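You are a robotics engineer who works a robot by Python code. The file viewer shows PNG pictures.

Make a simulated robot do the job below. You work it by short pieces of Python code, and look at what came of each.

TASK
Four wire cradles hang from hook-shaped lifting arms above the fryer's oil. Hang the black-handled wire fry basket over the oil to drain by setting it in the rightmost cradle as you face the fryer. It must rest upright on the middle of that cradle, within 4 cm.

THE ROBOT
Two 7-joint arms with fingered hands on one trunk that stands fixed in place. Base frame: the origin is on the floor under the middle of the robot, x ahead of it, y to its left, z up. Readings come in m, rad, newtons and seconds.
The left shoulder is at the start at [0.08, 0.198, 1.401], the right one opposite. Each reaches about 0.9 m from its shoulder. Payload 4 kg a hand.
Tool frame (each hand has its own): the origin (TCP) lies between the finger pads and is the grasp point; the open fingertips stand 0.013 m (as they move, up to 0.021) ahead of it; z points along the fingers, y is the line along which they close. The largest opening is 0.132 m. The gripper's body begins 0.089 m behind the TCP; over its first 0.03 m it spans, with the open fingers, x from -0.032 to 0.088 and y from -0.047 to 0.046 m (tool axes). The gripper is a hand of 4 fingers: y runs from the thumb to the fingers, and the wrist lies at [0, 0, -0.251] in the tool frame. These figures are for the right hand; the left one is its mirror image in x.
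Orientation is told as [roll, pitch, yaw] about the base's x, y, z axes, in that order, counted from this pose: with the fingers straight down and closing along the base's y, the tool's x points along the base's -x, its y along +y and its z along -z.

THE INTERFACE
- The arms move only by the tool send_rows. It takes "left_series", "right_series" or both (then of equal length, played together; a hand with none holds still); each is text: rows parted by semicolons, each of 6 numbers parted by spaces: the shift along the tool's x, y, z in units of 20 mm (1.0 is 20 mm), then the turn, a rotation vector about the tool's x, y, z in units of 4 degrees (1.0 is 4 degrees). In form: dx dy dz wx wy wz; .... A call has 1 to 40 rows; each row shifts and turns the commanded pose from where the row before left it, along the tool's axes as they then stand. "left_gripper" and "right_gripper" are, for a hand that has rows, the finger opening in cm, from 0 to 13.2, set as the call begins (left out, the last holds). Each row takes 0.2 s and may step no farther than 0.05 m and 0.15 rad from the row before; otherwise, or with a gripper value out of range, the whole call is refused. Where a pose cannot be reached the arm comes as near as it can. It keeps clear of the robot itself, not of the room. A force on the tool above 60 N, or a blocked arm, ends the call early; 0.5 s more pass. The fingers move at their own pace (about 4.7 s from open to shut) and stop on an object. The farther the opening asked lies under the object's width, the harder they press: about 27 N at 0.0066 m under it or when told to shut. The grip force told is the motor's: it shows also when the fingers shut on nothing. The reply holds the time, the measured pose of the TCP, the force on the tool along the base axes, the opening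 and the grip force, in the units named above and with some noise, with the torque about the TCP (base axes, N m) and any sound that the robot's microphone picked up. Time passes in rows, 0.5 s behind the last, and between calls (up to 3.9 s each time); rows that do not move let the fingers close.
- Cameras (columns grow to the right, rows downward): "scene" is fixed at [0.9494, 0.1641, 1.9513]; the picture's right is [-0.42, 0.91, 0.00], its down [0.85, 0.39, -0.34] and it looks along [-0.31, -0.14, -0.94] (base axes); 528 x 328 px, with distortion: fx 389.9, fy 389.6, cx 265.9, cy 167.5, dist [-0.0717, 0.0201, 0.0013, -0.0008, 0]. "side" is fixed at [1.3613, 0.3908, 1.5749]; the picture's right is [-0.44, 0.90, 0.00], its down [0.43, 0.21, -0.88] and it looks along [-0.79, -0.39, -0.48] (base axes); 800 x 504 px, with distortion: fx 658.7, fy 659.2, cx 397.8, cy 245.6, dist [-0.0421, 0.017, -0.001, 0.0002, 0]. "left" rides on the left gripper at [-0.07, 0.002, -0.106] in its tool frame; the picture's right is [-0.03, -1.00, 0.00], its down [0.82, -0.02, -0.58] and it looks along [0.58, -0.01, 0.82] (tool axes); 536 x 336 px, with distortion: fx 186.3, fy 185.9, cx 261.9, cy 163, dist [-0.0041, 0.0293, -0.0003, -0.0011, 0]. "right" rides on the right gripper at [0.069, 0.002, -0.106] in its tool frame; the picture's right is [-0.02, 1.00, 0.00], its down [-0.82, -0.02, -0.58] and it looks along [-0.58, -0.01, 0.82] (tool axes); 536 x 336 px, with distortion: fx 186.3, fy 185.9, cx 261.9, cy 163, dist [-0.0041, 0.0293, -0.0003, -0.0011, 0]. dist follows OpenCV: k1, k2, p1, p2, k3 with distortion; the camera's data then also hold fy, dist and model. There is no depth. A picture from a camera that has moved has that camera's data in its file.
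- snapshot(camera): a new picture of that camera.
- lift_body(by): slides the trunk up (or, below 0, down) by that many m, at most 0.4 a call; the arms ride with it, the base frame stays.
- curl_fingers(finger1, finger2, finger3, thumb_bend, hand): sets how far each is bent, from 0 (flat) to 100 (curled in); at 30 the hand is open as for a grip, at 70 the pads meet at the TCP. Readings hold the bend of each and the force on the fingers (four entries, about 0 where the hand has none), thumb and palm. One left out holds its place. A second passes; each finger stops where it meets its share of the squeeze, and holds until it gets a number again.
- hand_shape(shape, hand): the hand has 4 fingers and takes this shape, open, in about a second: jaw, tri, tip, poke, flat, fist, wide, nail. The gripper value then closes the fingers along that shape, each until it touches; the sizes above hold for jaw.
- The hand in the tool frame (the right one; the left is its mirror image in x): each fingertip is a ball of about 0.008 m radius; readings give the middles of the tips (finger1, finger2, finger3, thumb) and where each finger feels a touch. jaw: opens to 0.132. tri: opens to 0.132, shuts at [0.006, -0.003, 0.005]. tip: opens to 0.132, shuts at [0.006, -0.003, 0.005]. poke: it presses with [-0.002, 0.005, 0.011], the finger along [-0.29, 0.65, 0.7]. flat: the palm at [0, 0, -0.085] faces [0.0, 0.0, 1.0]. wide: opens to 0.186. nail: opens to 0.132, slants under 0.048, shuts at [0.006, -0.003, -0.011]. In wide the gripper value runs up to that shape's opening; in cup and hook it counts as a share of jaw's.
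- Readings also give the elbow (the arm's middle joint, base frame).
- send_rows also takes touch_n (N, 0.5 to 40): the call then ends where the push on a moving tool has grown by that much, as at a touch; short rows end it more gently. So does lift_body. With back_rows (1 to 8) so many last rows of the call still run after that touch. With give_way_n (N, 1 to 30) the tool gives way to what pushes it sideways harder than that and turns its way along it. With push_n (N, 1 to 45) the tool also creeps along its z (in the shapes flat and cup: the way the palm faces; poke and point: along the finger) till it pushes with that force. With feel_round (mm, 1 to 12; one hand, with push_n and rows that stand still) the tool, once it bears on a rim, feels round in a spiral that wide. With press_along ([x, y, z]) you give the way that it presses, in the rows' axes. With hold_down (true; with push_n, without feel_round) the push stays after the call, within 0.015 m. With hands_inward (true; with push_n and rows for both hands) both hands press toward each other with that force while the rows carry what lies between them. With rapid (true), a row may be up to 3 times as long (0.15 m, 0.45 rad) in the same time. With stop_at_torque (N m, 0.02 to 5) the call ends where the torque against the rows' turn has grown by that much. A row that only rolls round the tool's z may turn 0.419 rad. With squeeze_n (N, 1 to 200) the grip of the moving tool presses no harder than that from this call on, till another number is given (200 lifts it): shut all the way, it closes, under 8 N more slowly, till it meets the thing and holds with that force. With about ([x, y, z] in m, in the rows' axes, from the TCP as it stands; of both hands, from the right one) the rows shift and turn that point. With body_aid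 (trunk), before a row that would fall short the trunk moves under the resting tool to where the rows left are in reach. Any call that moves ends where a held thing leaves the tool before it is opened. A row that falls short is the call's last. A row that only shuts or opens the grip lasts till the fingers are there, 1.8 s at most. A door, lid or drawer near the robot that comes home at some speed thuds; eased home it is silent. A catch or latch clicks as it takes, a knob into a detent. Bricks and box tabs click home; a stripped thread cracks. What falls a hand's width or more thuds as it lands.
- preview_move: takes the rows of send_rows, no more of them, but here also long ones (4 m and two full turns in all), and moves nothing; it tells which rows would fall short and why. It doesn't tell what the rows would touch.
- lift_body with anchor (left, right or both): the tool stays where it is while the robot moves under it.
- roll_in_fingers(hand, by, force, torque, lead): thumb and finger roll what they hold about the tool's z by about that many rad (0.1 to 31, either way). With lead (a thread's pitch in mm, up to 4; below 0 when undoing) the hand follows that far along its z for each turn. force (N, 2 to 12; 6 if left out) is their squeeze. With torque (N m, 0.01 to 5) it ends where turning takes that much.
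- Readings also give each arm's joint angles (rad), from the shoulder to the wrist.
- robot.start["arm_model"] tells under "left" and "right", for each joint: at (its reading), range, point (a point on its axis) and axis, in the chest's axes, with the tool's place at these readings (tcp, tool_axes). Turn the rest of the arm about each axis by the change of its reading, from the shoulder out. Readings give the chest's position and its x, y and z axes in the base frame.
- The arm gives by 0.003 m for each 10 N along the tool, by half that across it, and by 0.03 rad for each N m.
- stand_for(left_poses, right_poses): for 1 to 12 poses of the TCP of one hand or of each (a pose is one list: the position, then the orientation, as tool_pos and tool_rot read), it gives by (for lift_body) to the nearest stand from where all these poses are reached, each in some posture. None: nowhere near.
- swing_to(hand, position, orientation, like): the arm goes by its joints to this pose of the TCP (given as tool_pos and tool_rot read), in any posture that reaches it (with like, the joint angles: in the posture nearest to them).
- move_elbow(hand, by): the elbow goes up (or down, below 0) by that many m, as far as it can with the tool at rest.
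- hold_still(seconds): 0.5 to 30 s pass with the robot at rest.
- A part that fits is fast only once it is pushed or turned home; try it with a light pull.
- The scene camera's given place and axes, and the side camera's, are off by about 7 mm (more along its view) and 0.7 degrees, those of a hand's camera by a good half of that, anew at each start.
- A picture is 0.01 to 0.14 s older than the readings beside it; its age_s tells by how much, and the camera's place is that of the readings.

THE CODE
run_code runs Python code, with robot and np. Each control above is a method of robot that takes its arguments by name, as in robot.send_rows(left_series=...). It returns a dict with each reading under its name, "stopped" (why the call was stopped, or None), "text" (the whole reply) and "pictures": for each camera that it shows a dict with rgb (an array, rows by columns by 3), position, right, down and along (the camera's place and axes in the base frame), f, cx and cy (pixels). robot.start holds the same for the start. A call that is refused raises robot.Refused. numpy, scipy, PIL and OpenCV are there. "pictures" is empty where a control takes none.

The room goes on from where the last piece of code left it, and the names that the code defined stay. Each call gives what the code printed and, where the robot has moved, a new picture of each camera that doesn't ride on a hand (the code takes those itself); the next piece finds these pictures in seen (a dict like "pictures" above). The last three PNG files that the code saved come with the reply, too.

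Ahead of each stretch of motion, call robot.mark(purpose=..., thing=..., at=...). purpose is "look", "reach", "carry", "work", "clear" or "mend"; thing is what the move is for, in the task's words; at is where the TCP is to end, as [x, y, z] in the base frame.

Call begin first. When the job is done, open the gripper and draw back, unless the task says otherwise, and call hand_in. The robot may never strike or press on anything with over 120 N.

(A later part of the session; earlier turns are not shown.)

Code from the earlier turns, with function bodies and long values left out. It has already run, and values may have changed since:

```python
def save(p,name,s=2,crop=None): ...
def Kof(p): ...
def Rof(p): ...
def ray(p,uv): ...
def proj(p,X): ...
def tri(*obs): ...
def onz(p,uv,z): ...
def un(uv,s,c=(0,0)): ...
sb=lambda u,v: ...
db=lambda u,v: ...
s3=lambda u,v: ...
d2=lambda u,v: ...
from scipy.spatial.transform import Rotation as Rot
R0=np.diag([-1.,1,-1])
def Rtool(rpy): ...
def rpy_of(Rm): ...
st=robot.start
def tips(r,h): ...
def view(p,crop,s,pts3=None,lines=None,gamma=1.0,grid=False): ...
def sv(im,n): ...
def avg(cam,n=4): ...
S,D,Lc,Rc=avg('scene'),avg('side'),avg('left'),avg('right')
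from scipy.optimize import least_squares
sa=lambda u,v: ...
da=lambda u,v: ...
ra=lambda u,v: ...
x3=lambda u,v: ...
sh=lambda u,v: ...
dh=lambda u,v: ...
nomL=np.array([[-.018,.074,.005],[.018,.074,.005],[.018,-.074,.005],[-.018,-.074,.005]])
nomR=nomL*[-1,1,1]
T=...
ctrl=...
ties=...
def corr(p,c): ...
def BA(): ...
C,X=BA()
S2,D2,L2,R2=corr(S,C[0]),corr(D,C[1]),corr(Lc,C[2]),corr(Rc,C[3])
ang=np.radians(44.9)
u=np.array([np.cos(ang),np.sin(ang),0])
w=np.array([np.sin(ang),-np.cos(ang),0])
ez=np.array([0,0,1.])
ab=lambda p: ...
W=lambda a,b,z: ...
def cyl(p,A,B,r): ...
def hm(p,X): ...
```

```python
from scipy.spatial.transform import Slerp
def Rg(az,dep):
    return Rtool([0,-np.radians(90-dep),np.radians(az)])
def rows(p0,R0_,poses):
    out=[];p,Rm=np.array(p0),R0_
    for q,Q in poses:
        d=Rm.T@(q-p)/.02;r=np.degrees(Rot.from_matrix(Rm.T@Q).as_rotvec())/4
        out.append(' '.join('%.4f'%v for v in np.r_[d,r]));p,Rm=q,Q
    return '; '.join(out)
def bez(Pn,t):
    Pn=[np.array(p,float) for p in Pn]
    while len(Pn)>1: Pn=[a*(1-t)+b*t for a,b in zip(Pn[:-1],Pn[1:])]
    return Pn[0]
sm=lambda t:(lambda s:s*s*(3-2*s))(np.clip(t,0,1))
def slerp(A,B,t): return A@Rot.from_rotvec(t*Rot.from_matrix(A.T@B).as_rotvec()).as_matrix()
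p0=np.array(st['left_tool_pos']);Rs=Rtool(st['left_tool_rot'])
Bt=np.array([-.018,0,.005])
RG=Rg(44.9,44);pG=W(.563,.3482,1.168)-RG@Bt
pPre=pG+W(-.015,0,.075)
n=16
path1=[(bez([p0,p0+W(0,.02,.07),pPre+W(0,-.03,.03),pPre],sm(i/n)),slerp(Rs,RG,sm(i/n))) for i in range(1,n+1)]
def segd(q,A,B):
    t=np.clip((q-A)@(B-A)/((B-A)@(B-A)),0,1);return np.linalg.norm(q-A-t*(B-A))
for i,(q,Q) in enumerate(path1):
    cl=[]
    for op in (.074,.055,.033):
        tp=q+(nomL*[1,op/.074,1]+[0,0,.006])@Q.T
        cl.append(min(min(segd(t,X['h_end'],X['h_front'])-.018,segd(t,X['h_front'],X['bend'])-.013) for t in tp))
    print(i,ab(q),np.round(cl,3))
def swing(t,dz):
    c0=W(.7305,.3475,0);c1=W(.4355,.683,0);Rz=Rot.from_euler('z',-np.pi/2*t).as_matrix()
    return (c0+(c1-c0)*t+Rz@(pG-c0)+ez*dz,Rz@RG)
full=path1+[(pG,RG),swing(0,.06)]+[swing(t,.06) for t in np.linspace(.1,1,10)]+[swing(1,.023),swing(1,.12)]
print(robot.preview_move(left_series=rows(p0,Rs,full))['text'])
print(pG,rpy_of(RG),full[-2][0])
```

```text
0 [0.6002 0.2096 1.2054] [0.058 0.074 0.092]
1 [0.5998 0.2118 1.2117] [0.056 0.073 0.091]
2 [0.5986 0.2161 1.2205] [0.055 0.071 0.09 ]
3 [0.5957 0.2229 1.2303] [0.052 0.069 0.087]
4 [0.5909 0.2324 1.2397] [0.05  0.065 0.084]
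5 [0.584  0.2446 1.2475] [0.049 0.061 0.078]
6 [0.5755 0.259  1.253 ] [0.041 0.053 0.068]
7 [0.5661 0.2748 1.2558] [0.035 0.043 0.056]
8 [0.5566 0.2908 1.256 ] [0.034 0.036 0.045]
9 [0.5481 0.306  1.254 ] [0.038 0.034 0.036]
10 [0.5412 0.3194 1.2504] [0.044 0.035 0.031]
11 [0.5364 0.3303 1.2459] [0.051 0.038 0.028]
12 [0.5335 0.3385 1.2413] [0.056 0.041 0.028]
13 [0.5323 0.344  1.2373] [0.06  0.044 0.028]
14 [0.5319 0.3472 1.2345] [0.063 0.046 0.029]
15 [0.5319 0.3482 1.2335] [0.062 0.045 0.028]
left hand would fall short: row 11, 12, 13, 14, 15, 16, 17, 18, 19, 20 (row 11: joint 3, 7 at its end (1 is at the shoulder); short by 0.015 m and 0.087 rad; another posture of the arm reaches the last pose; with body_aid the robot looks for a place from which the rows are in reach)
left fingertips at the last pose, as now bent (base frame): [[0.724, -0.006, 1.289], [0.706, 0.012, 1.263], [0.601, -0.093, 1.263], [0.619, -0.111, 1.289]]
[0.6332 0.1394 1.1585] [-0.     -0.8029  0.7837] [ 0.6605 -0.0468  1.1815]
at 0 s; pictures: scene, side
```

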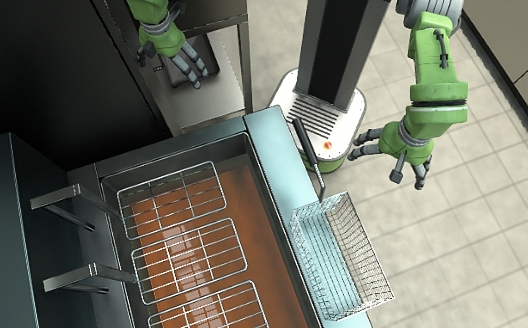

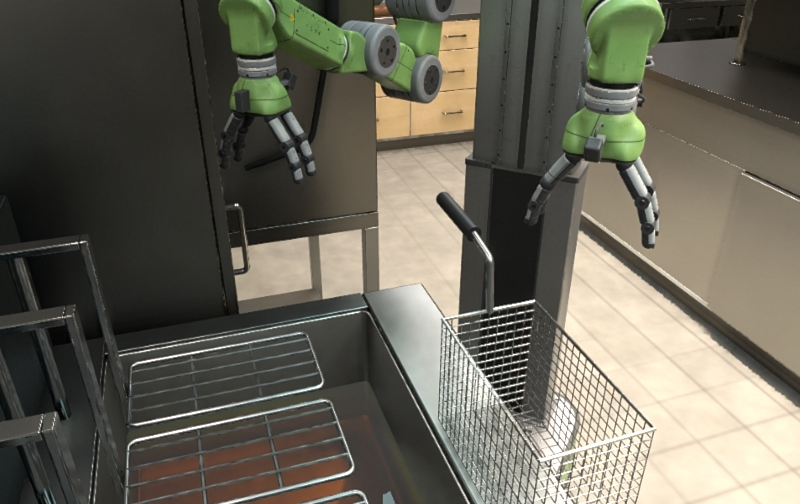

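```python
AM=st['arm_model'];cp=np.array(st['chest position']);cA=np.array(st['chest axes']).T
def fk(q,h='left',pts=False,dz=0):
    m=AM[h];Rm=np.eye(3);t=np.zeros(3);J=[]
    for i in range(7):
        a=np.array(m['axis'][i]);a=a/np.linalg.norm(a);c=np.array(m['point'][i]);J.append(cp+ez*dz+cA@(Rm@c+t))
        Ri=Rot.from_rotvec(a*(q[i]-m['at'][i])).as_matrix();t=t+Rm@(c-Ri@c);Rm=Rm@Ri
    p=cp+ez*dz+cA@(Rm@np.array(m['tcp'])+t);Q=cA@Rm@np.array(m['tool_axes']).T
    return (p,Q,np.array(J)) if pts else (p,Q)
def ik(p,Q,q0,h='left',dz=0,wq=.01,marg=0):
    rg=np.array(AM[h]['range'])+[marg,-marg];q0=np.clip(q0,rg[:,0]+1e-4,rg[:,1]-1e-4)
    def f(q):
        a,B=fk(q,h,dz=dz);return np.r_[(a-p)*5,Rot.from_matrix(B@Q.T).as_rotvec(),wq*(q-q0)]
    s=least_squares(f,q0,bounds=(rg[:,0],rg[:,1]),max_nfev=60);return s.x,np.linalg.norm(s.fun[:3])/5,np.linalg.norm(s.fun[3:6])
qL=np.array(st['left_joint angles']);qR=np.array(st['right_joint angles'])
print(fk(qL))
q=qL
for i,(p,Q) in enumerate(full):
    q,e1,e2=ik(p,Q,q);print(i,q.round(2),round(e1,4),round(e2,3))
rng=np.random.default_rng(0);rg=np.array(AM['left']['range'])
print('grasp sols')
for k in range(20):
    q,e1,e2=ik(pG,RG,rng.uniform(rg[:,0],rg[:,1]),wq=.003)
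    if e1<.002 and e2<.01: print(q.round(2),fk(q,pts=True)[2][[2,3,5]].round(2).tolist())
```

```text
(array([0.5701, 0.2749, 1.2067]), array([[-1.    , -0.0002,  0.0052],
       [-0.0002,  1.    ,  0.0012],
       [-0.0052,  0.0012, -1.    ]]))
0 [ 0.16  0.43  1.56  0.05  1.2  -2.76  2.62] 0.0 0.0
1 [ 0.15  0.41  1.58  0.07  1.18 -2.75  2.64] 0.0 0.0
2 [ 0.13  0.39  1.61  0.1   1.15 -2.73  2.67] 0.0 0.0
3 [ 0.11  0.35  1.64  0.14  1.11 -2.71  2.71] 0.0 0.0
4 [ 0.07  0.3   1.66  0.23  1.07 -2.7   2.78] 0.0 0.0
5 [ 0.02  0.25  1.66  0.33  1.   -2.68  2.85] 0.0 0.0
6 [-0.04  0.2   1.66  0.42  0.89 -2.63  2.9 ] 0.0 0.0
7 [-0.11  0.16  1.64  0.5   0.77 -2.58  2.95] 0.0 0.0
8 [-0.18  0.13  1.6   0.58  0.63 -2.52  3.  ] 0.0 0.0
9 [-0.25  0.09  1.66  0.52  0.44 -2.37  3.  ] 0.0009 0.008
10 [-0.31  0.04  1.66  0.53  0.29 -2.25  3.  ] 0.0037 0.04
11 [-0.34  0.    1.66  0.54  0.17 -2.16  3.  ] 0.0064 0.077
12 [-0.37 -0.03  1.66  0.55  0.08 -2.08  3.  ] 0.0087 0.113
13 [-0.39 -0.06  1.66  0.56  0.01 -2.02  3.  ] 0.0107 0.143
14 [-0.4  -0.02  1.45  0.79 -0.   -2.07  3.  ] 0.0118 0.163
15 [-0.41  0.02  1.3   0.95 -0.   -2.12  3.  ] 0.012 0.169
16 [-0.38  0.13  0.8   1.3  -0.   -2.08  3.  ] 0.0104 0.147
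17 [-0.38  0.06  1.23  0.97  0.   -2.1   3.  ] 0.0104 0.147
18 [-0.43 -0.11  1.55  0.73  0.   -2.01  3.  ] 0.0042 0.056
19 [-0.47 -0.2   1.6   0.8   0.04 -2.    2.94] 0.0 0.0
20 [-0.47 -0.3   1.63  0.9   0.1  -1.94  2.79] 0.0 0.0
21 [-0.45 -0.36  1.64  0.98  0.17 -1.88  2.63] 0.0 0.0
22 [-0.43 -0.39  1.63  1.02  0.27 -1.82  2.47] 0.0 0.0
23 [-0.39 -0.38  1.62  1.02  0.39 -1.78  2.3 ] 0.0 0.0
24 [-0.34 -0.32  1.59  0.98  0.52 -1.75  2.13] 0.0 0.0
25 [-0.3  -0.21  1.54  0.91  0.66 -1.74  1.97] 0.0 0.0
26 [-0.27 -0.06  1.46  0.81  0.79 -1.73  1.81] 0.0 0.0
27 [-0.25  0.13  1.34  0.69  0.91 -1.73  1.66] 0.0 0.0
28 [-0.25  0.08  1.29  0.72  0.88 -1.65  1.6 ] 0.0 0.0
29 [-0.25  0.26  1.39  0.6   0.96 -1.85  1.75] 0.0 0.0
grasp sols
[-0.41  0.02  1.3   0.71  1.73  2.02 -1.26] [[0.08, 0.2, 1.23], [0.24, 0.13, 1.23], [0.51, 0.01, 1.33]]
[-0.41  0.28  0.67  1.3   1.57  2.26 -1.54] [[0.12, 0.18, 1.24], [0.27, 0.12, 1.17], [0.51, 0.01, 1.33]]
[-0.41 -0.03  1.58  0.36  1.81  1.88 -1.1 ] [[0.08, 0.2, 1.23], [0.23, 0.13, 1.27], [0.51, 0.01, 1.33]]
[-0.41  0.32  0.57  1.37  1.55  2.29 -1.58] [[0.13, 0.18, 1.24], [0.27, 0.11, 1.17], [0.51, 0.01, 1.33]]
[-0.41 -0.02  1.49  0.49  1.78  1.93 -1.16] [[0.08, 0.2, 1.23], [0.23, 0.13, 1.25], [0.51, 0.01, 1.33]]
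[-0.41  0.42  0.36  1.52  1.51  2.34 -1.64] [[0.14, 0.17, 1.25], [0.28, 0.11, 1.16], [0.51, 0.01, 1.33]]
at 0 s; pictures: none, as the robot has not moved
```

```python
def grasp(lean,dep=44,dyaw=0):
    Q=Rg(44.9+dyaw,dep);p=W(.563,.3482,1.168)-Q@Bt
    piv=W(.563,.3482,1.176);ax=piv-W(.459,.3482,1.184);ax/=np.linalg.norm(ax)
    Rl=Rot.from_rotvec(ax*np.radians(lean)).as_matrix();return piv+Rl@(p-piv),Rl@Q
def ikfree(p,Q,q0,j3,dz=0):
    def f(q):
        a,B=fk(q,dz=dz);return np.r_[(a-p)*5,Rot.from_matrix(B@Q.T).as_rotvec(),q[2]-j3]
    s=least_squares(f,q0,max_nfev=60);return s.x,np.linalg.norm(s.fun)
q0=np.array([-0.41,0.02,1.3,0.95,0,-2.1,3.1])
for lean in (-15,0,8,12,16,20):
  for dz in (0,-.15):
    for j3 in (1.6,.8,0):
        q,e=ikfree(*grasp(lean),q0,j3,dz);print(lean,dz,q.round(2),round(e,3))
```

```text
-15 0 [-0.38 -0.22  1.6   0.6  -0.12 -1.72  3.3 ] 0.0
-15 0 [-0.38  0.11  0.8   1.36  0.05 -2.05  3.29] 0.0
-15 0 [-0.38  0.52  0.    1.88  0.13 -2.22  3.31] 0.0
-15 -0.15 [-0.38  0.13  1.6   0.59  0.08 -2.12  3.29] 0.0
-15 -0.15 [-0.38  0.46  0.8   1.36  0.31 -2.52  3.38] 0.0
-15 -0.15 [-0.38  0.86 -0.    1.88  0.49 -2.78  3.51] 0.0
0 0 [-0.41 -0.03  1.6   0.33 -0.14 -1.87  3.25] 0.0
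0 0 [-0.41  0.21  0.8   1.2   0.04 -2.22  3.23] 0.0
0 0 [-0.41  0.6   0.    1.74  0.13 -2.39  3.24] 0.0
0 -0.15 [-0.41  0.3   1.6   0.31  0.04 -2.22  3.23] 0.0
0 -0.15 [-0.41  0.54  0.8   1.19  0.29 -2.66  3.32] 0.0
0 -0.15 [-0.41  0.93 -0.    1.73  0.82 -3.27  3.79] 0.0
8 0 [-0.43  0.09  1.6   0.13 -0.16 -1.92  3.22] 0.0
8 0 [-0.43  0.27  0.8   1.1   0.02 -2.29  3.19] 0.0
8 0 [-0.43  0.64  0.    1.66  0.11 -2.46  3.21] 0.0
8 -0.15 [-0.43  0.41  1.6   0.12 -0.   -2.24  3.19] 0.0
8 -0.15 [-0.43  0.58  0.8   1.09  0.27 -2.72  3.28] 0.0
8 -0.15 [-0.43  0.95  0.    1.65  0.61 -3.14  3.56] 0.007
12 0 [-0.43  0.16  1.6   0.02 -0.18 -1.93  3.22] 0.0
12 0 [-0.43  0.29  0.8   1.04  0.01 -2.32  3.17] 0.0
12 0 [-0.43  0.66  0.    1.61  0.1  -2.49  3.19] 0.0
12 -0.15 [-0.43  0.47  1.6   0.   -0.03 -2.25  3.18] 0.0
12 -0.15 [-0.43  0.6   0.8   1.04  0.25 -2.74  3.25] 0.0
12 -0.15 [-0.44  0.96  0.    1.61  0.57 -3.14  3.51] 0.011
16 0 [-0.44  0.25  1.6  -0.13 -0.2  -1.94  3.21] 0.0
16 0 [-0.44  0.32  0.8   0.99 -0.   -2.35  3.16] 0.0
16 0 [-0.44  0.68  0.    1.57  0.09 -2.52  3.17] 0.0
16 -0.15 [-0.44  0.55  1.6  -0.14 -0.06 -2.24  3.16] 0.0
16 -0.15 [-0.44  0.62  0.8   0.99  0.23 -2.75  3.23] 0.0
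16 -0.15 [-0.44  0.97  0.    1.57  0.53 -3.14  3.47] 0.014
20 0 [-0.45  0.38  1.6  -0.37 -0.24 -1.9   3.22] 0.0
20 0 [-0.45  0.35  0.8   0.93 -0.01 -2.37  3.14] 0.0
20 0 [-0.45  0.7   0.    1.52  0.07 -2.54  3.15] 0.0
20 -0.15 [-0.45  0.66  1.6  -0.34 -0.1  -2.2   3.15] 0.0
20 -0.15 [-0.45  0.64  0.8   0.94  0.21 -2.77  3.2 ] 0.0
20 -0.15 [-0.45  0.98  0.    1.53  0.5  -3.14  3.42] 0.016
at 0 s; pictures: none, as the robot has not moved
```

```python
for dep in (20,28,36,44,60,75,90):
    for dy in (0,-8):
        q,e=ikfree(*grasp(0,dep,dy),q0,1.0);print(dep,dy,q.round(2),round(e,3))
carry=[(pG,RG)]+[swing(t,.06) for t in np.linspace(0,1,6)]+[swing(1,.023),swing(1,.12)]
print('left flipped')
q=np.array([-0.41,0.02,1.3,0.71,1.73,2.02,-1.26])
for p,Q in carry:
    q,e1,e2=ik(p,Q,q);print(q.round(2),round(e1,4),round(e2,3))
Fz=np.diag([-1.,-1,1]);rgR=np.array(AM['right']['range'])
print('right',qR);seen_=set()
for k in range(25):
    q,e1,e2=ik(pG,RG@Fz,rng.uniform(rgR[:,0],rgR[:,1]),'right',wq=.003)
    key=(q[5]>0,q[4]>0,q[6]>0)
    if e1<.002 and e2<.01 and key not in seen_:
        seen_.add(key);print(key)
        for p,Q in carry:
            q,e1,e2=ik(p,Q@Fz,q,'right');print(q.round(2),round(e1,4),round(e2,3))
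```

```text
20 0 [-0.52 -0.05  1.    0.98 -0.61 -1.75  3.25] 0.0
20 -8 [-0.49 -0.16  1.    1.15 -0.59 -1.6   3.07] 0.0
28 0 [-0.49 -0.    1.    1.02 -0.41 -1.87  3.21] 0.0
28 -8 [-0.46 -0.11  1.    1.18 -0.38 -1.74  3.02] 0.0
36 0 [-0.45  0.06  1.    1.03 -0.21 -2.    3.2 ] 0.0
36 -8 [-0.43 -0.03  1.    1.18 -0.18 -1.9   3.01] 0.0
44 0 [-0.41  0.13  1.    1.02  0.   -2.15  3.22] 0.0
44 -8 [-0.38  0.05  1.    1.16  0.03 -2.07  3.04] 0.0
60 0 [-0.31  0.29  1.    0.92  0.46 -2.46  3.38] 0.0
60 -8 [-0.29  0.23  1.    1.02  0.49 -2.42  3.21] 0.0
75 0 [-0.21  0.45  1.    0.72  0.92 -2.72  3.6 ] 0.0
75 -8 [-0.19  0.42  1.    0.79  0.95 -2.72  3.46] 0.0
90 0 [-0.11  0.65  1.    0.39  1.23 -2.79  3.69] 0.0
90 -8 [-0.1   0.64  1.    0.41  1.26 -2.82  3.58] 0.0
left flipped
[-0.41  0.02  1.3   0.71  1.73  2.02 -1.26] 0.0 0.0
[-0.41  0.1   1.4   0.64  1.66  2.14 -1.39] 0.0 0.0
[-0.47 -0.17  1.52  0.88  1.84  2.04 -1.56] 0.0 0.0
[-0.45 -0.32  1.55  1.06  2.09  1.93 -1.75] 0.0 0.0
[-0.39 -0.33  1.53  1.1   2.4   1.83 -1.98] 0.0 0.0
[-0.3  -0.17  1.45  1.    2.71  1.79 -2.26] 0.0 0.0
[-0.25  0.36  0.76  1.24  2.86  1.99 -2.6 ] 0.0001 0.001
[-0.25  0.48  0.35  1.52  2.86  1.99 -2.6 ] 0.0001 0.001
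[-0.25  0.63  0.47  1.44  2.72  2.25 -2.68] 0.0 0.0
right [0.133 0.19  1.676 0.197 1.845 2.862 0.141]
(np.False_, np.True_, np.True_)
[-0.46  0.03  1.53  0.34  0.63 -1.34  1.61] 0.0 0.0
[-0.46  0.13  1.59  0.3   0.67 -1.48  1.69] 0.0 0.0
[-0.53 -0.16  1.66  0.63  0.43 -1.59  2.09] 0.0 0.0
[-0.61 -0.22  1.66  0.73  0.2  -1.71  2.47] 0.0 0.0
[-0.65 -0.12  1.62  0.65  0.04 -1.85  2.81] 0.0 0.0
[-0.61  0.09  1.33  0.76 -0.   -2.02  3.  ] 0.0055 0.079
[-0.54  0.81 -0.14  1.7  -0.04 -2.23  3.  ] 0.0151 0.256
[-0.53  0.78 -0.21  1.73 -0.05 -2.15  3.  ] 0.016 0.259
[-0.55  0.96 -0.21  1.72 -0.04 -2.33  3.  ] 0.0135 0.253
(np.True_, np.True_, np.False_)
[-0.46  0.24  0.82  1.13  2.86  1.69 -2.35] 0.0 0.0
[-0.46  0.31  0.9   1.08  2.79  1.84 -2.4 ] 0.0 0.0
[-0.53  0.12  1.01  1.27  2.47  1.94 -2.16] 0.0 0.0
[-0.61  0.05  1.05  1.3   2.14  2.03 -1.95] 0.0 0.0
[-0.65  0.11  1.05  1.21  1.85  2.13 -1.77] 0.0 0.0
[-0.63  0.27  0.98  1.03  1.63  2.23 -1.6 ] 0.0 0.0
[-0.55  0.53  0.81  0.81  1.5   2.29 -1.41] 0.0 0.0
[-0.55  0.49  0.76  0.85  1.55  2.22 -1.32] 0.0 0.0
[-0.55  0.63  0.9   0.7   1.42  2.38 -1.53] 0.0 0.0
at 0 s; pictures: none, as the robot has not moved
```

```python
def onplane_tool(p,uv,r,h,axis,val):
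    o,d=ray(p,uv);Q=Rtool(r[h+'_tool_rot']);o=(o-r[h+'_tool_pos'])@Q;d=d@Q;return o+d*(val-o[axis])/d[axis]
for nm,uv in dict(br_top_base=(545,572),cam_bot=(495,728),cam_top=(510,586),palm_edge=(590,732),green_edge=(590,712)).items():
    print(nm,[onplane_tool(D2,un(uv,6,(510,40)),st,'left',0,x) for x in (-.03,-.08)])
for nm,uv in dict(br=(565,497),br_low=(565,515),camc=(603,482),camlow=(610,535)).items():
    print('R',nm,onplane_tool(D2,un(uv,6,(190,0)),st,'right',1,.004))
q,e=tri((S2,un((541,305),8,(335,115))),(D2,un((545,572),6,(510,40))));print('bracket base top',(q-p0)@Rs,e)
RG=Rg(44.9,44)@Fz;Bt=np.array([.018,0,.005])
pG=W(.560,.3482,1.1685)-RG@Bt
pPre=pG+W(-.045,0,.070)
n=18
path1=[]
for i in range(1,n+1):
    t=sm(i/n);path1.append((bez([p0,p0+W(-.02,.02,.06),pPre+W(-.015,-.03,.03),pPre],t),slerp(Rs,RG,t)))
print('turn',np.degrees(Rot.from_matrix(Rs.T@RG).magnitude()))
n=26
path1=[]
for i in range(1,n+1):
    t=sm(i/n);path1.append((bez([p0,p0+W(-.02,.02,.06),pPre+W(-.015,-.03,.03),pPre],t),slerp(Rs,RG,t)))
q=qL
for i,(p,Q) in enumerate(path1):
    cl=[]
    for op in (.074,.055,.033):
        tp=p+(nomL*[1,op/.074,1]+[0,0,.006])@Q.T
        cl.append(min(min(segd(t,X['h_end'],X['h_front'])-.018,segd(t,X['h_front'],X['bend'])-.013) for t in tp))
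    q,e1,e2=ik(p,Q,q)
    print(i,ab(p),np.round(cl,3),q.round(2),round(e2,3))
full=path1+[(pG,RG),swing(0,.06)]+[swing(t,.06) for t in np.linspace(.2,1,5)]+[swing(1,.023),swing(1,.12)]
print(robot.preview_move(left_series=rows(p0,Rs,full))['text'])
```

```text
br_top_base [array([-0.03  ,  0.0003, -0.1248]), array([-0.08  ,  0.0081, -0.141 ])]
cam_bot [array([-0.03  , -0.0048, -0.0917]), array([-0.08  ,  0.0033, -0.11  ])]
cam_top [array([-0.03  , -0.0059, -0.1209]), array([-0.08  ,  0.0023, -0.1374])]
palm_edge [array([-0.03  ,  0.0135, -0.094 ]), array([-0.08  ,  0.0204, -0.1122])]
green_edge [array([-0.03  ,  0.0129, -0.0981]), array([-0.08  ,  0.0198, -0.116 ])]
R br [ 0.061   0.004  -0.1232]
R br_low [ 0.0603  0.004  -0.1184]
R camc [ 0.079   0.004  -0.1232]
R camlow [ 0.0804  0.004  -0.108 ]
bracket base top [-0.0313 -0.0003 -0.1249] [0.0009, 0.0009]
turn 138.79649673454747
0 [0.5999 0.2092 1.2039] [0.058 0.074 0.092] [ 0.16  0.44  1.55  0.05  1.21 -2.77  2.61] 0.0
1 [0.5991 0.21   1.2061] [0.058 0.074 0.092] [ 0.15  0.44  1.55  0.04  1.21 -2.78  2.6 ] 0.0
2 [0.5977 0.2114 1.2095] [0.059 0.074 0.092] [ 0.13  0.46  1.55  0.03  1.21 -2.81  2.59] 0.0
3 [0.5955 0.2135 1.2138] [0.06  0.073 0.09 ] [ 0.11  0.47  1.54  0.03  1.22 -2.85  2.57] 0.0
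4 [0.5924 0.2165 1.2187] [0.062 0.073 0.088] [ 0.09  0.47  1.55  0.03  1.19 -2.86  2.51] 0.01
5 [0.5884 0.2205 1.224 ] [0.064 0.073 0.086] [ 0.06  0.47  1.56  0.03  1.14 -2.86  2.44] 0.022
6 [0.5833 0.2255 1.2293] [0.066 0.073 0.083] [ 0.02  0.47  1.57  0.03  1.09 -2.86  2.35] 0.031
7 [0.5771 0.2316 1.2344] [0.068 0.074 0.081] [-0.02  0.46  1.58  0.03  1.04 -2.86  2.26] 0.037
8 [0.5701 0.2387 1.239 ] [0.07  0.074 0.079] [-0.07  0.46  1.59  0.03  0.98 -2.86  2.16] 0.038
9 [0.5622 0.2467 1.2429] [0.072 0.074 0.076] [-0.11  0.45  1.59  0.03  0.92 -2.86  2.06] 0.035
10 [0.5538 0.2556 1.2461] [0.073 0.073 0.073] [-0.16  0.45  1.59  0.03  0.86 -2.86  1.95] 0.026
11 [0.5451 0.265  1.2484] [0.074 0.072 0.07 ] [-0.21  0.45  1.59  0.03  0.8  -2.86  1.85] 0.012
12 [0.5364 0.2748 1.2498] [0.075 0.07  0.063] [-0.26  0.44  1.58  0.06  0.75 -2.86  1.74] 0.0
13 [0.5281 0.2847 1.2503] [0.068 0.059 0.054] [-0.31  0.4   1.56  0.15  0.69 -2.86  1.61] 0.0
14 [0.5204 0.2944 1.25  ] [0.059 0.051 0.047] [-0.35  0.36  1.52  0.26  0.64 -2.86  1.49] 0.0
15 [0.5137 0.3037 1.2489] [0.054 0.046 0.041] [-0.39  0.32  1.46  0.39  0.58 -2.86  1.35] 0.0
16 [0.508  0.3124 1.2472] [0.054 0.044 0.036] [-0.43  0.29  1.39  0.52  0.52 -2.84  1.2 ] 0.0
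17 [0.5036 0.3203 1.2449] [0.055 0.043 0.033] [-0.45  0.27  1.32  0.65  0.44 -2.8   1.03] 0.0
18 [0.5004 0.3272 1.2424] [0.056 0.043 0.03 ] [-0.48  0.25  1.26  0.75  0.37 -2.74  0.86] 0.0
19 [0.4985 0.3331 1.2397] [0.058 0.043 0.028] [-0.49  0.24  1.21  0.83  0.3  -2.67  0.71] 0.0
20 [0.4975 0.3379 1.237 ] [0.059 0.043 0.027] [-0.5   0.22  1.18  0.89  0.24 -2.61  0.57] 0.0
21 [0.4973 0.3418 1.2344] [0.06  0.043 0.026] [-0.51  0.2   1.16  0.94  0.19 -2.55  0.45] 0.0
22 [0.4977 0.3446 1.2322] [0.06  0.043 0.025] [-0.51  0.19  1.14  0.98  0.16 -2.51  0.35] 0.0
23 [0.4982 0.3466 1.2305] [0.06  0.043 0.025] [-0.51  0.18  1.13  1.    0.14 -2.47  0.28] 0.0
24 [0.4987 0.3478 1.2294] [0.06  0.043 0.024] [-0.51  0.17  1.13  1.02  0.13 -2.45  0.24] 0.0
25 [0.4989 0.3482 1.229 ] [0.06  0.043 0.024] [-0.51  0.17  1.12  1.02  0.12 -2.44  0.22] 0.0
left hand would fall short: row 5, 6, 7, 8, 9, 10, 11, 12 (row 5: joint 4, 6 at its end (1 is at the shoulder); short by 0.004 m and 0.035 rad; another posture of the arm reaches the last pose; with body_aid the robot looks for a place from which the rows are in reach)
left fingertips at the last pose, as now bent (base frame): [[0.599, -0.091, 1.264], [0.617, -0.109, 1.289], [0.721, -0.005, 1.289], [0.704, 0.013, 1.263]]
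at 0 s; pictures: scene, side
```

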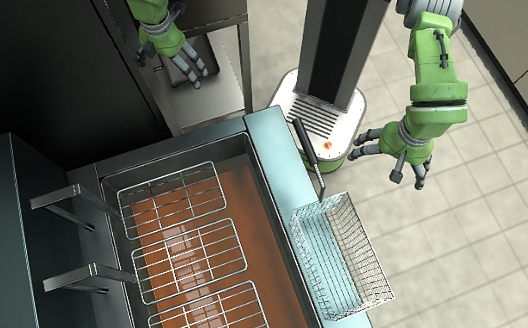

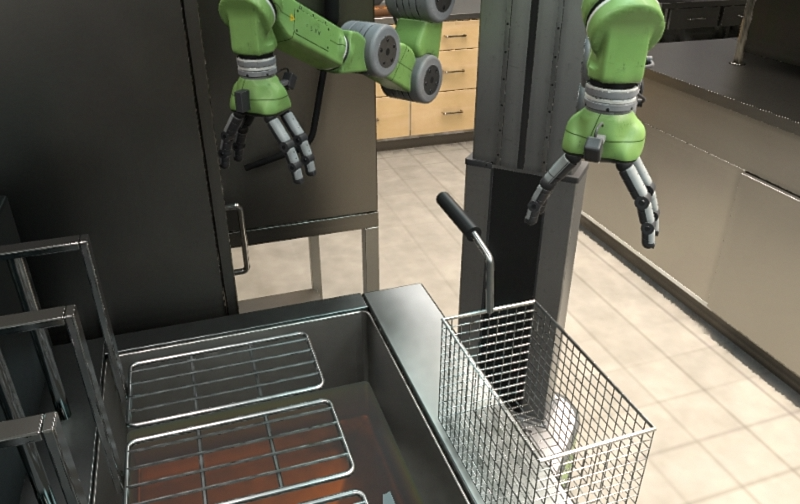

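```python
def ori1(t):
    return Rot.from_rotvec(w*np.radians(46)*t).as_matrix()@Rot.from_euler('z',np.radians(-135.1)*t).as_matrix()@R0
print(np.abs(ori1(1)-RG).max())
def trap(t,k=.25):
    t=np.clip(t,0,1);v=1/(1-k)
    return v*t*t/(2*k) if t<k else (1-v*(1-t)**2/(2*k) if t>1-k else v*(t-k/2))
n=23
path1=[(bez([p0,p0+W(-.01,.02,.05),pPre+W(-.01,-.035,.03),pPre],trap(i/n)),ori1(trap(i/n))) for i in range(1,n+1)]
q=qL
for i,(p,Q) in enumerate(path1):
    cl=[]
    for op in (.074,.055,.033):
        tp=p+(nomL*[1,op/.074,1]+[0,0,.006])@Q.T
        cl.append(min(min(segd(t,X['h_end'],X['h_front'])-.018,segd(t,X['h_front'],X['bend'])-.013) for t in tp))
    q,e1,e2=ik(p,Q,q)
    print(i,ab(p),np.round(cl,3),q.round(2),round(e2,3))
full=path1+[(pG,RG),swing(0,.06)]+[swing(t,.06) for t in np.linspace(.2,1,5)]+[swing(1,.023),swing(1,.12)]
print(robot.preview_move(left_series=rows(p0,Rs,full))['text'])
```

```text
4.440892098500626e-16
0 [0.6    0.2092 1.2039] [0.058 0.074 0.092] [ 0.16  0.43  1.56  0.05  1.21 -2.77  2.61] 0.0
1 [0.5995 0.2102 1.2061] [0.058 0.074 0.092] [ 0.15  0.42  1.56  0.07  1.21 -2.78  2.58] 0.0
2 [0.5983 0.212  1.2096] [0.059 0.073 0.092] [ 0.14  0.4   1.57  0.1   1.21 -2.79  2.54] 0.0
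3 [0.5961 0.2149 1.2143] [0.061 0.073 0.089] [ 0.12  0.38  1.58  0.14  1.2  -2.81  2.48] 0.0
4 [0.5925 0.2193 1.2199] [0.063 0.072 0.086] [ 0.1   0.35  1.59  0.2   1.2  -2.84  2.41] 0.0
5 [0.587  0.2254 1.226 ] [0.065 0.073 0.083] [ 0.07  0.31  1.6   0.27  1.19 -2.86  2.32] 0.0
6 [0.5801 0.2327 1.2315] [0.068 0.073 0.079] [ 0.03  0.28  1.61  0.32  1.15 -2.86  2.19] 0.0
7 [0.5724 0.2408 1.2362] [0.069 0.072 0.076] [-0.01  0.24  1.61  0.38  1.1  -2.86  2.07] 0.0
8 [0.5641 0.2494 1.2401] [0.071 0.071 0.073] [-0.06  0.21  1.61  0.45  1.06 -2.86  1.95] 0.0
9 [0.5554 0.2586 1.2431] [0.072 0.07  0.07 ] [-0.11  0.18  1.6   0.52  1.01 -2.86  1.83] 0.0
10 [0.5465 0.2681 1.2453] [0.072 0.069 0.066] [-0.15  0.16  1.57  0.59  0.95 -2.86  1.71] 0.0
11 [0.5377 0.2778 1.2467] [0.072 0.067 0.061] [-0.2   0.15  1.53  0.66  0.9  -2.86  1.58] 0.0
12 [0.5292 0.2876 1.2472] [0.07  0.06  0.053] [-0.25  0.15  1.47  0.74  0.84 -2.86  1.46] 0.0
13 [0.5213 0.2974 1.247 ] [0.065 0.055 0.047] [-0.3   0.15  1.4   0.83  0.78 -2.86  1.33] 0.0
14 [0.5141 0.3069 1.246 ] [0.063 0.052 0.042] [-0.35  0.17  1.31  0.92  0.72 -2.86  1.19] 0.0
15 [0.508  0.3162 1.2443] [0.062 0.05  0.038] [-0.39  0.2   1.2   1.02  0.65 -2.85  1.04] 0.0
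16 [0.5032 0.325  1.2417] [0.062 0.048 0.034] [-0.43  0.23  1.09  1.11  0.56 -2.82  0.87] 0.0
17 [0.5    0.3328 1.2386] [0.062 0.046 0.031] [-0.46  0.26  0.99  1.19  0.46 -2.77  0.69] 0.0
18 [0.4985 0.3388 1.2356] [0.062 0.045 0.028] [-0.48  0.28  0.91  1.23  0.37 -2.71  0.53] 0.0
19 [0.4982 0.3431 1.2329] [0.061 0.044 0.026] [-0.5   0.3   0.87  1.26  0.29 -2.65  0.41] 0.0
20 [0.4984 0.346  1.2308] [0.061 0.043 0.025] [-0.5   0.3   0.84  1.28  0.24 -2.61  0.32] 0.0
21 [0.4988 0.3477 1.2295] [0.06  0.043 0.024] [-0.51  0.31  0.82  1.29  0.21 -2.59  0.27] 0.0
22 [0.4989 0.3482 1.229 ] [0.06  0.043 0.024] [-0.51  0.31  0.81  1.29  0.2  -2.58  0.25] 0.0
every row is in reach
left fingertips at the last pose, as now bent (base frame): [[0.599, -0.091, 1.264], [0.616, -0.109, 1.289], [0.721, -0.004, 1.29], [0.704, 0.014, 1.264]]
at 0 s; pictures: scene, side
```

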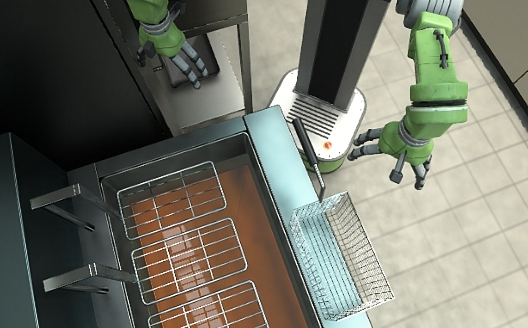

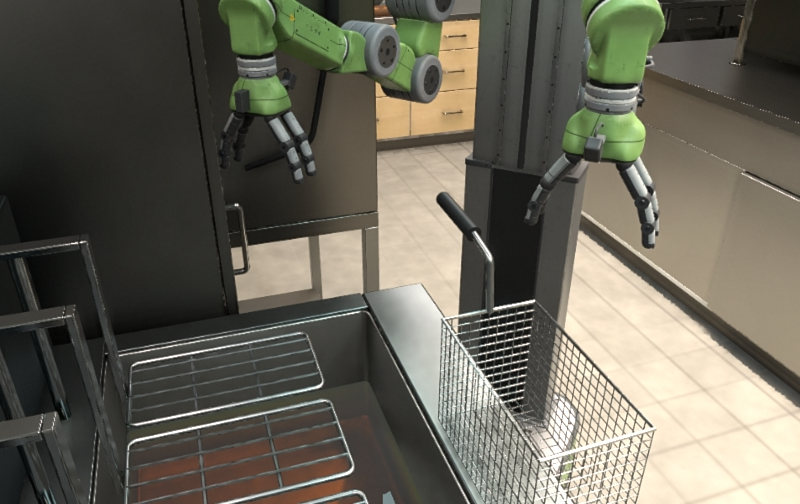

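```python
def show(r):
    print('\n'.join(l for l in r['text'].split('\n') if not l.startswith('right_')));print('ab',ab(np.array(r['left_tool_pos'])))
cmd=[p0,Rs]
def go(poses,**kw):
    r=robot.send_rows(left_series=rows(cmd[0],cmd[1],poses),**kw)
    cmd[:]=poses[-1] if not r['stopped'] else (np.array(r['left_tool_pos']),Rtool(r['left_tool_rot']))
    show(r);return r
def cams(n=3): return corr(avg('scene',n),C[0]),corr(avg('side',n),C[1]),corr(avg('left',n),C[2])
robot.mark(purpose='reach',thing='black handle of the wire fry basket',at=pG.round(4).tolist())
r=go(path1,left_gripper=5.0)
print('want',pPre,rpy_of(RG))
Sa,Da,La=cams()
tp=tips(r,'left')
sv(view(La,(0,0,536,336),3,tp,lines=hm(La,X),gamma=.7),'a.png')
sv(view(Da,(340,40,560,330),4,tp,gamma=.7),'b.png')
sv(view(Sa,(200,0,380,220),5,tp,gamma=.7),'c.png')
```

```text
time_s: 5.0
left_tool_pos: [0.6001, 0.1046, 1.2297]
left_tool_rot: [0.0, 0.801, -2.354]
left_contact_force: [0.5, 0.5, -0.5]
left_ft_torque: [-0.01, 0.0, 0.01]
left_gripper_width: 0.0505
left_gripper_force: 0.1
left_shape: jaw
left_bend: [55.0, 55.0, 55.0, 55.0]
left_finger forces: [0.0, 0.0, 0.1, 0.0, 0.0, 0.0]
left_fingertips: [[-0.0183, 0.033, 0.0056], [0.0181, 0.0331, 0.0048], [0.0179, -0.0324, 0.0047], [-0.0178, -0.0331, 0.0052]]
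left_joint angles: [-0.513, 0.119, 1.246, 0.916, 0.103, -2.41, 0.225]
left_elbow: [0.2436, 0.1008, 1.2372]
left joints allow a turn about the tool's z of: [3.142, -2.793]
trunk travel left (down, up): [-0.811, 0.029]
chest position: [0.0037, -0.0006, 1.401]
chest axes: [[1.0, 0.0, -0.0026], [0.0, 1.0, 0.0008], [0.0026, -0.0008, 1.0]]
ab [0.4989 0.3495 1.2297]
want [0.5992 0.1055 1.229 ] [ 0.      0.8029 -2.3579]
at 5 s; pictures: scene, side, a.png, b.png, c.png
```

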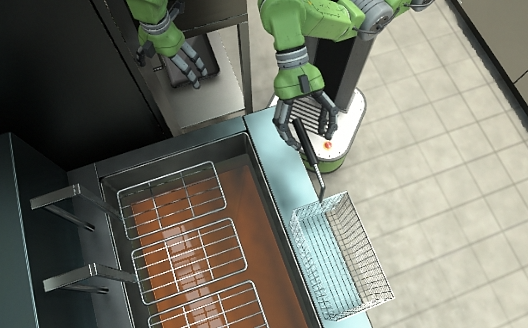

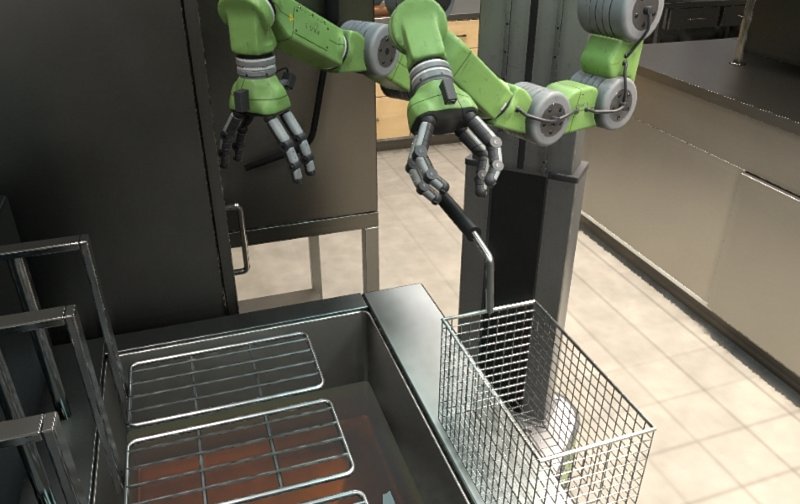

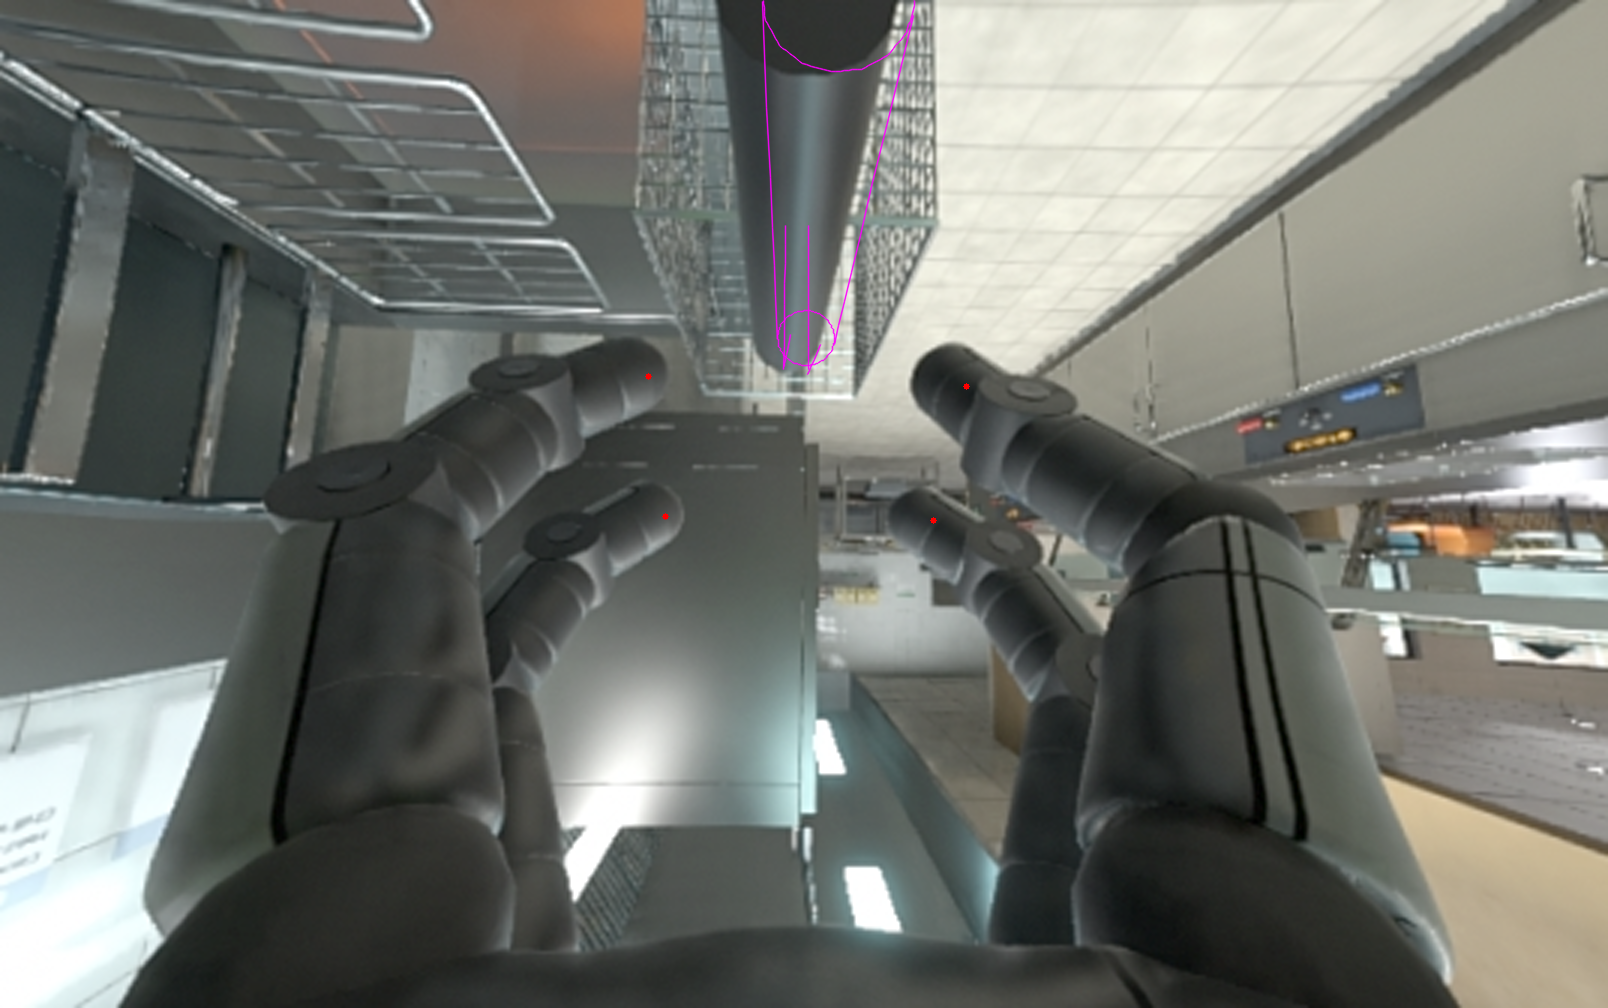

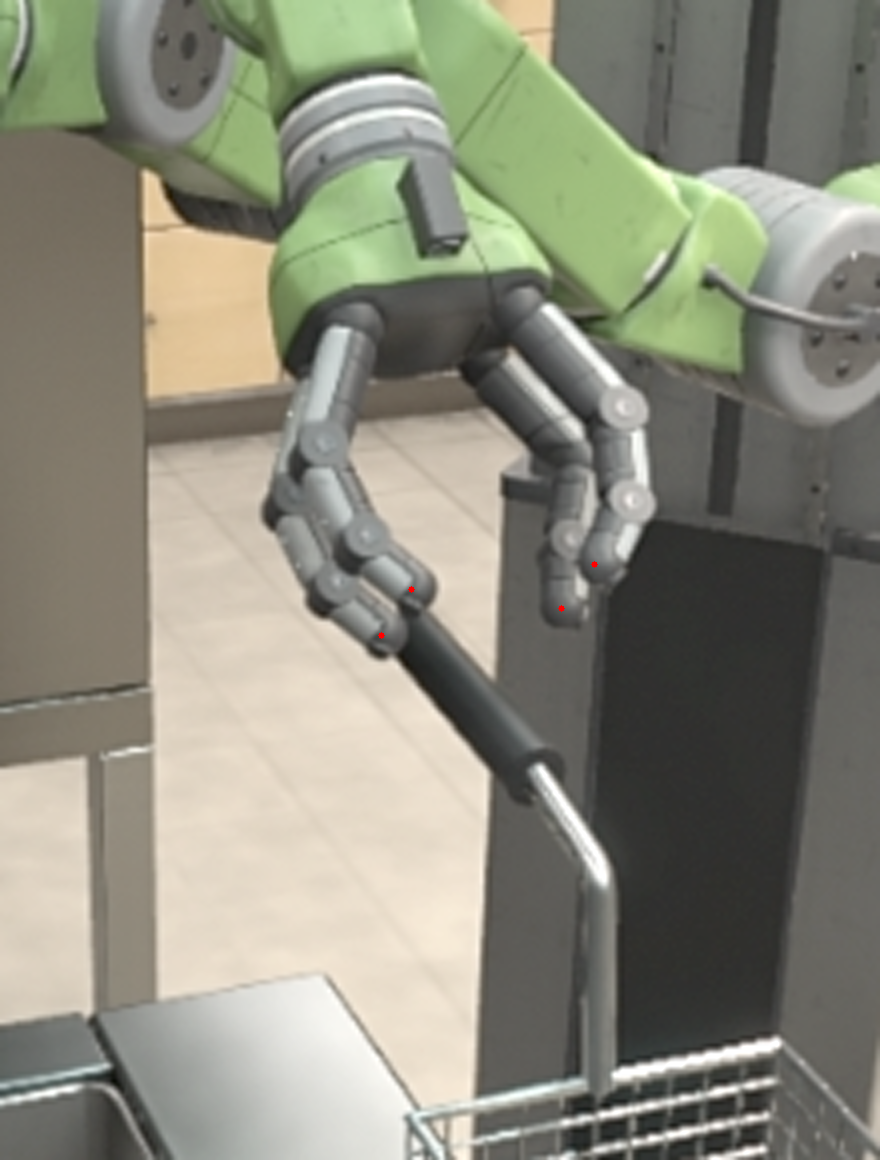

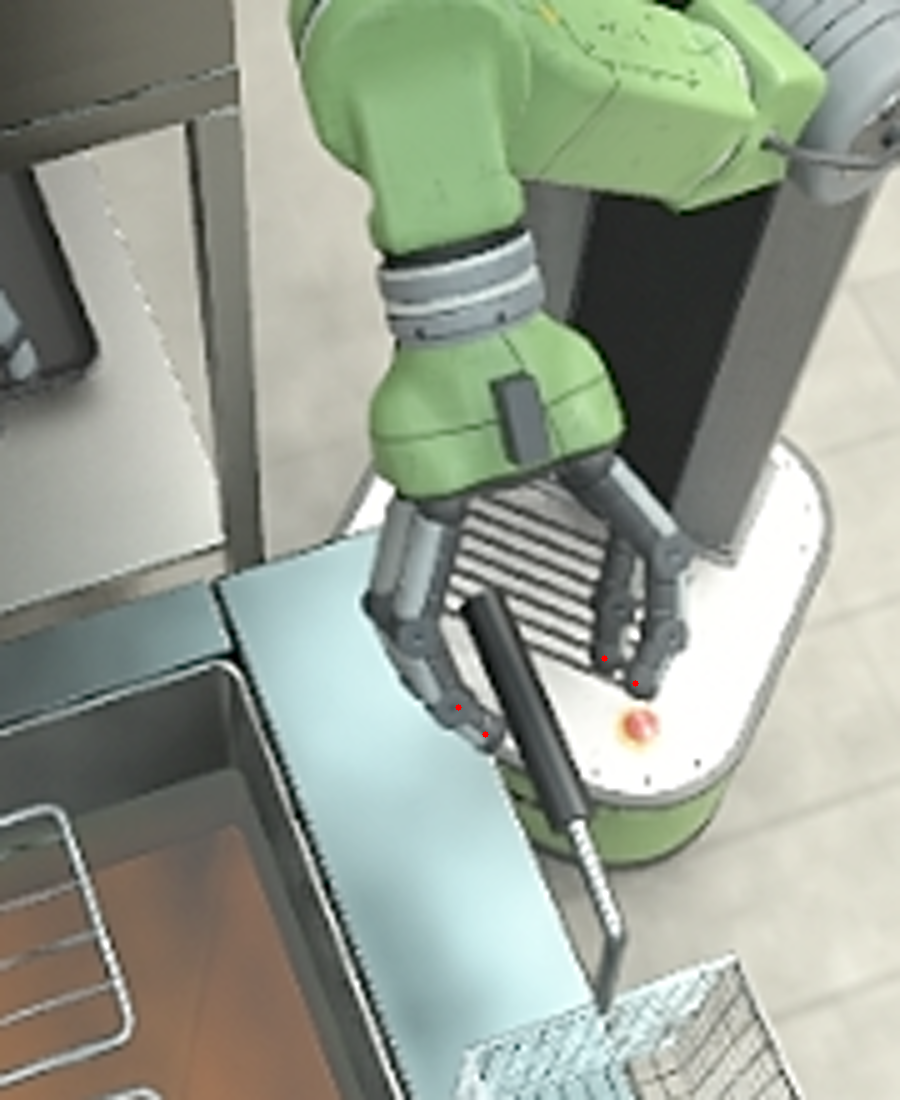

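```python
nom5=nomL*[1,.033/.074,1];T5=(pPre+np.array(r['left_tool_pos']))/2+nom5@RG.T
Lraw=avg('left',4)
for i,uv in enumerate(((631,374),(654,512),(917,517),(948,381))): ctrl.append((2,Lraw,T5[i],x3(*uv),.8))
for i,uv in zip((0,1,2,3),((385,635),(415,588),(600,565),(563,609))): ctrl.append((1,D,T5[i] if False else T5[np.argmin(np.linalg.norm(proj(D2,T5)-un(uv,4,(340,40)),axis=1))],un(uv,4,(340,40)),.7))
for uv in ((489,736),(641,683)): ctrl.append((0,S,T5[np.argmin(np.linalg.norm(proj(S2,T5)-un(uv,5,(200,0)),axis=1))],un(uv,5,(200,0)),.7))
for nme,uv in dict(rimA=(635,212),rimB=(938,221),rimC=(855,397),rimD=(703,393)).items(): ties[nme].append((2,Lraw,x3(*uv)))
ties['h_front'].append((2,Lraw,x3(786,343)))
C,X=BA();print(C)
for n_ in X: print(n_,ab(X[n_]))
S2,D2=corr(S,C[0]),corr(D,C[1]);La=corr(Lraw,C[2])
def hm(p,X): return cyl(p,X['h_end'],X['h_front'],.010)+cyl(p,X['h_front'],X['bend'],.005)[:2]+cyl(p,X['bend'],X['root'],.005)[:2]
sv(view(La,(150,0,400,200),5,T5,lines=hm(La,X),gamma=.7),'a.png')
print('cam in tool',(La['position']-pPre)@RG,(Lraw['position']-pPre)@RG,(Lc['position']-p0)@Rs)
for nm,uv in dict(f1=(812,180),f2=(862,322),b1=(143,410),b2=(178,555),r1=(342,222),r2=(563,143),l1=(432,558),l2=(660,478)).items(): print(nm,ab(onz(S2,sa(*uv),X['c1a2'][2])))
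```

```text
cost 31.38601991715369 231 4.195604623160506
[[-0.0003 -0.0098 -0.0011  0.0021  0.0058 -0.0082]
 [-0.0022  0.0022 -0.0046  0.0036 -0.0026 -0.0024]
 [ 0.0021 -0.0005  0.0059 -0.0116 -0.0009  0.0019]
 [-0.0014 -0.0011 -0.0089 -0.0031 -0.0051  0.0018]]
c1a1 [0.3845 0.643  0.9469]
c1a2 [0.4147 0.6433 0.947 ]
c1a3 [0.4444 0.6436 0.947 ]
c1a4 [0.4743 0.6441 0.9468]
c1b2 [0.4141 0.7333 0.9466]
c1b3 [0.4436 0.7332 0.9462]
c1b4 [0.475  0.7331 0.947 ]
c2a1 [0.5537 0.6437 0.9467]
c2a4 [0.6445 0.644  0.9466]
c2b1 [0.5546 0.7335 0.9471]
c2b4 [0.6447 0.7338 0.9471]
ledge_in [0.2529 0.4278 0.9278]
ledge_out [0.2549 0.3115 0.9285]
rimA [0.604  0.4145 1.0985]
rimB [0.604  0.2822 1.0987]
rimC [0.8564 0.2827 1.0988]
rimD [0.8553 0.4152 1.0988]
h_end [0.4359 0.3498 1.1854]
h_front [0.545  0.3489 1.1811]
bend [0.5953 0.3495 1.1702]
root [0.6066 0.3498 1.0992]
hook1 [0.4228 0.8312 1.1971]
hook2 [0.5929 0.8307 1.1965]
estop [0.1971 0.0136 0.2659]
botA [0.6052 0.4151 0.9293]
cam in tool [-0.0669  0.0033 -0.1034] [-0.0698  0.0055 -0.1085] [-0.071  -0.0004 -0.1068]
f1 [0.4115 0.5549 0.947 ]
f2 [0.473  0.5541 0.947 ]
b1 [0.4134 0.8234 0.947 ]
b2 [0.4726 0.8235 0.947 ]
r1 [0.3659 0.7328 0.947 ]
r2 [0.3636 0.6425 0.947 ]
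l1 [0.5058 0.7334 0.947 ]
l2 [0.5053 0.6444 0.947 ]
at 5 s; pictures: a.png
```

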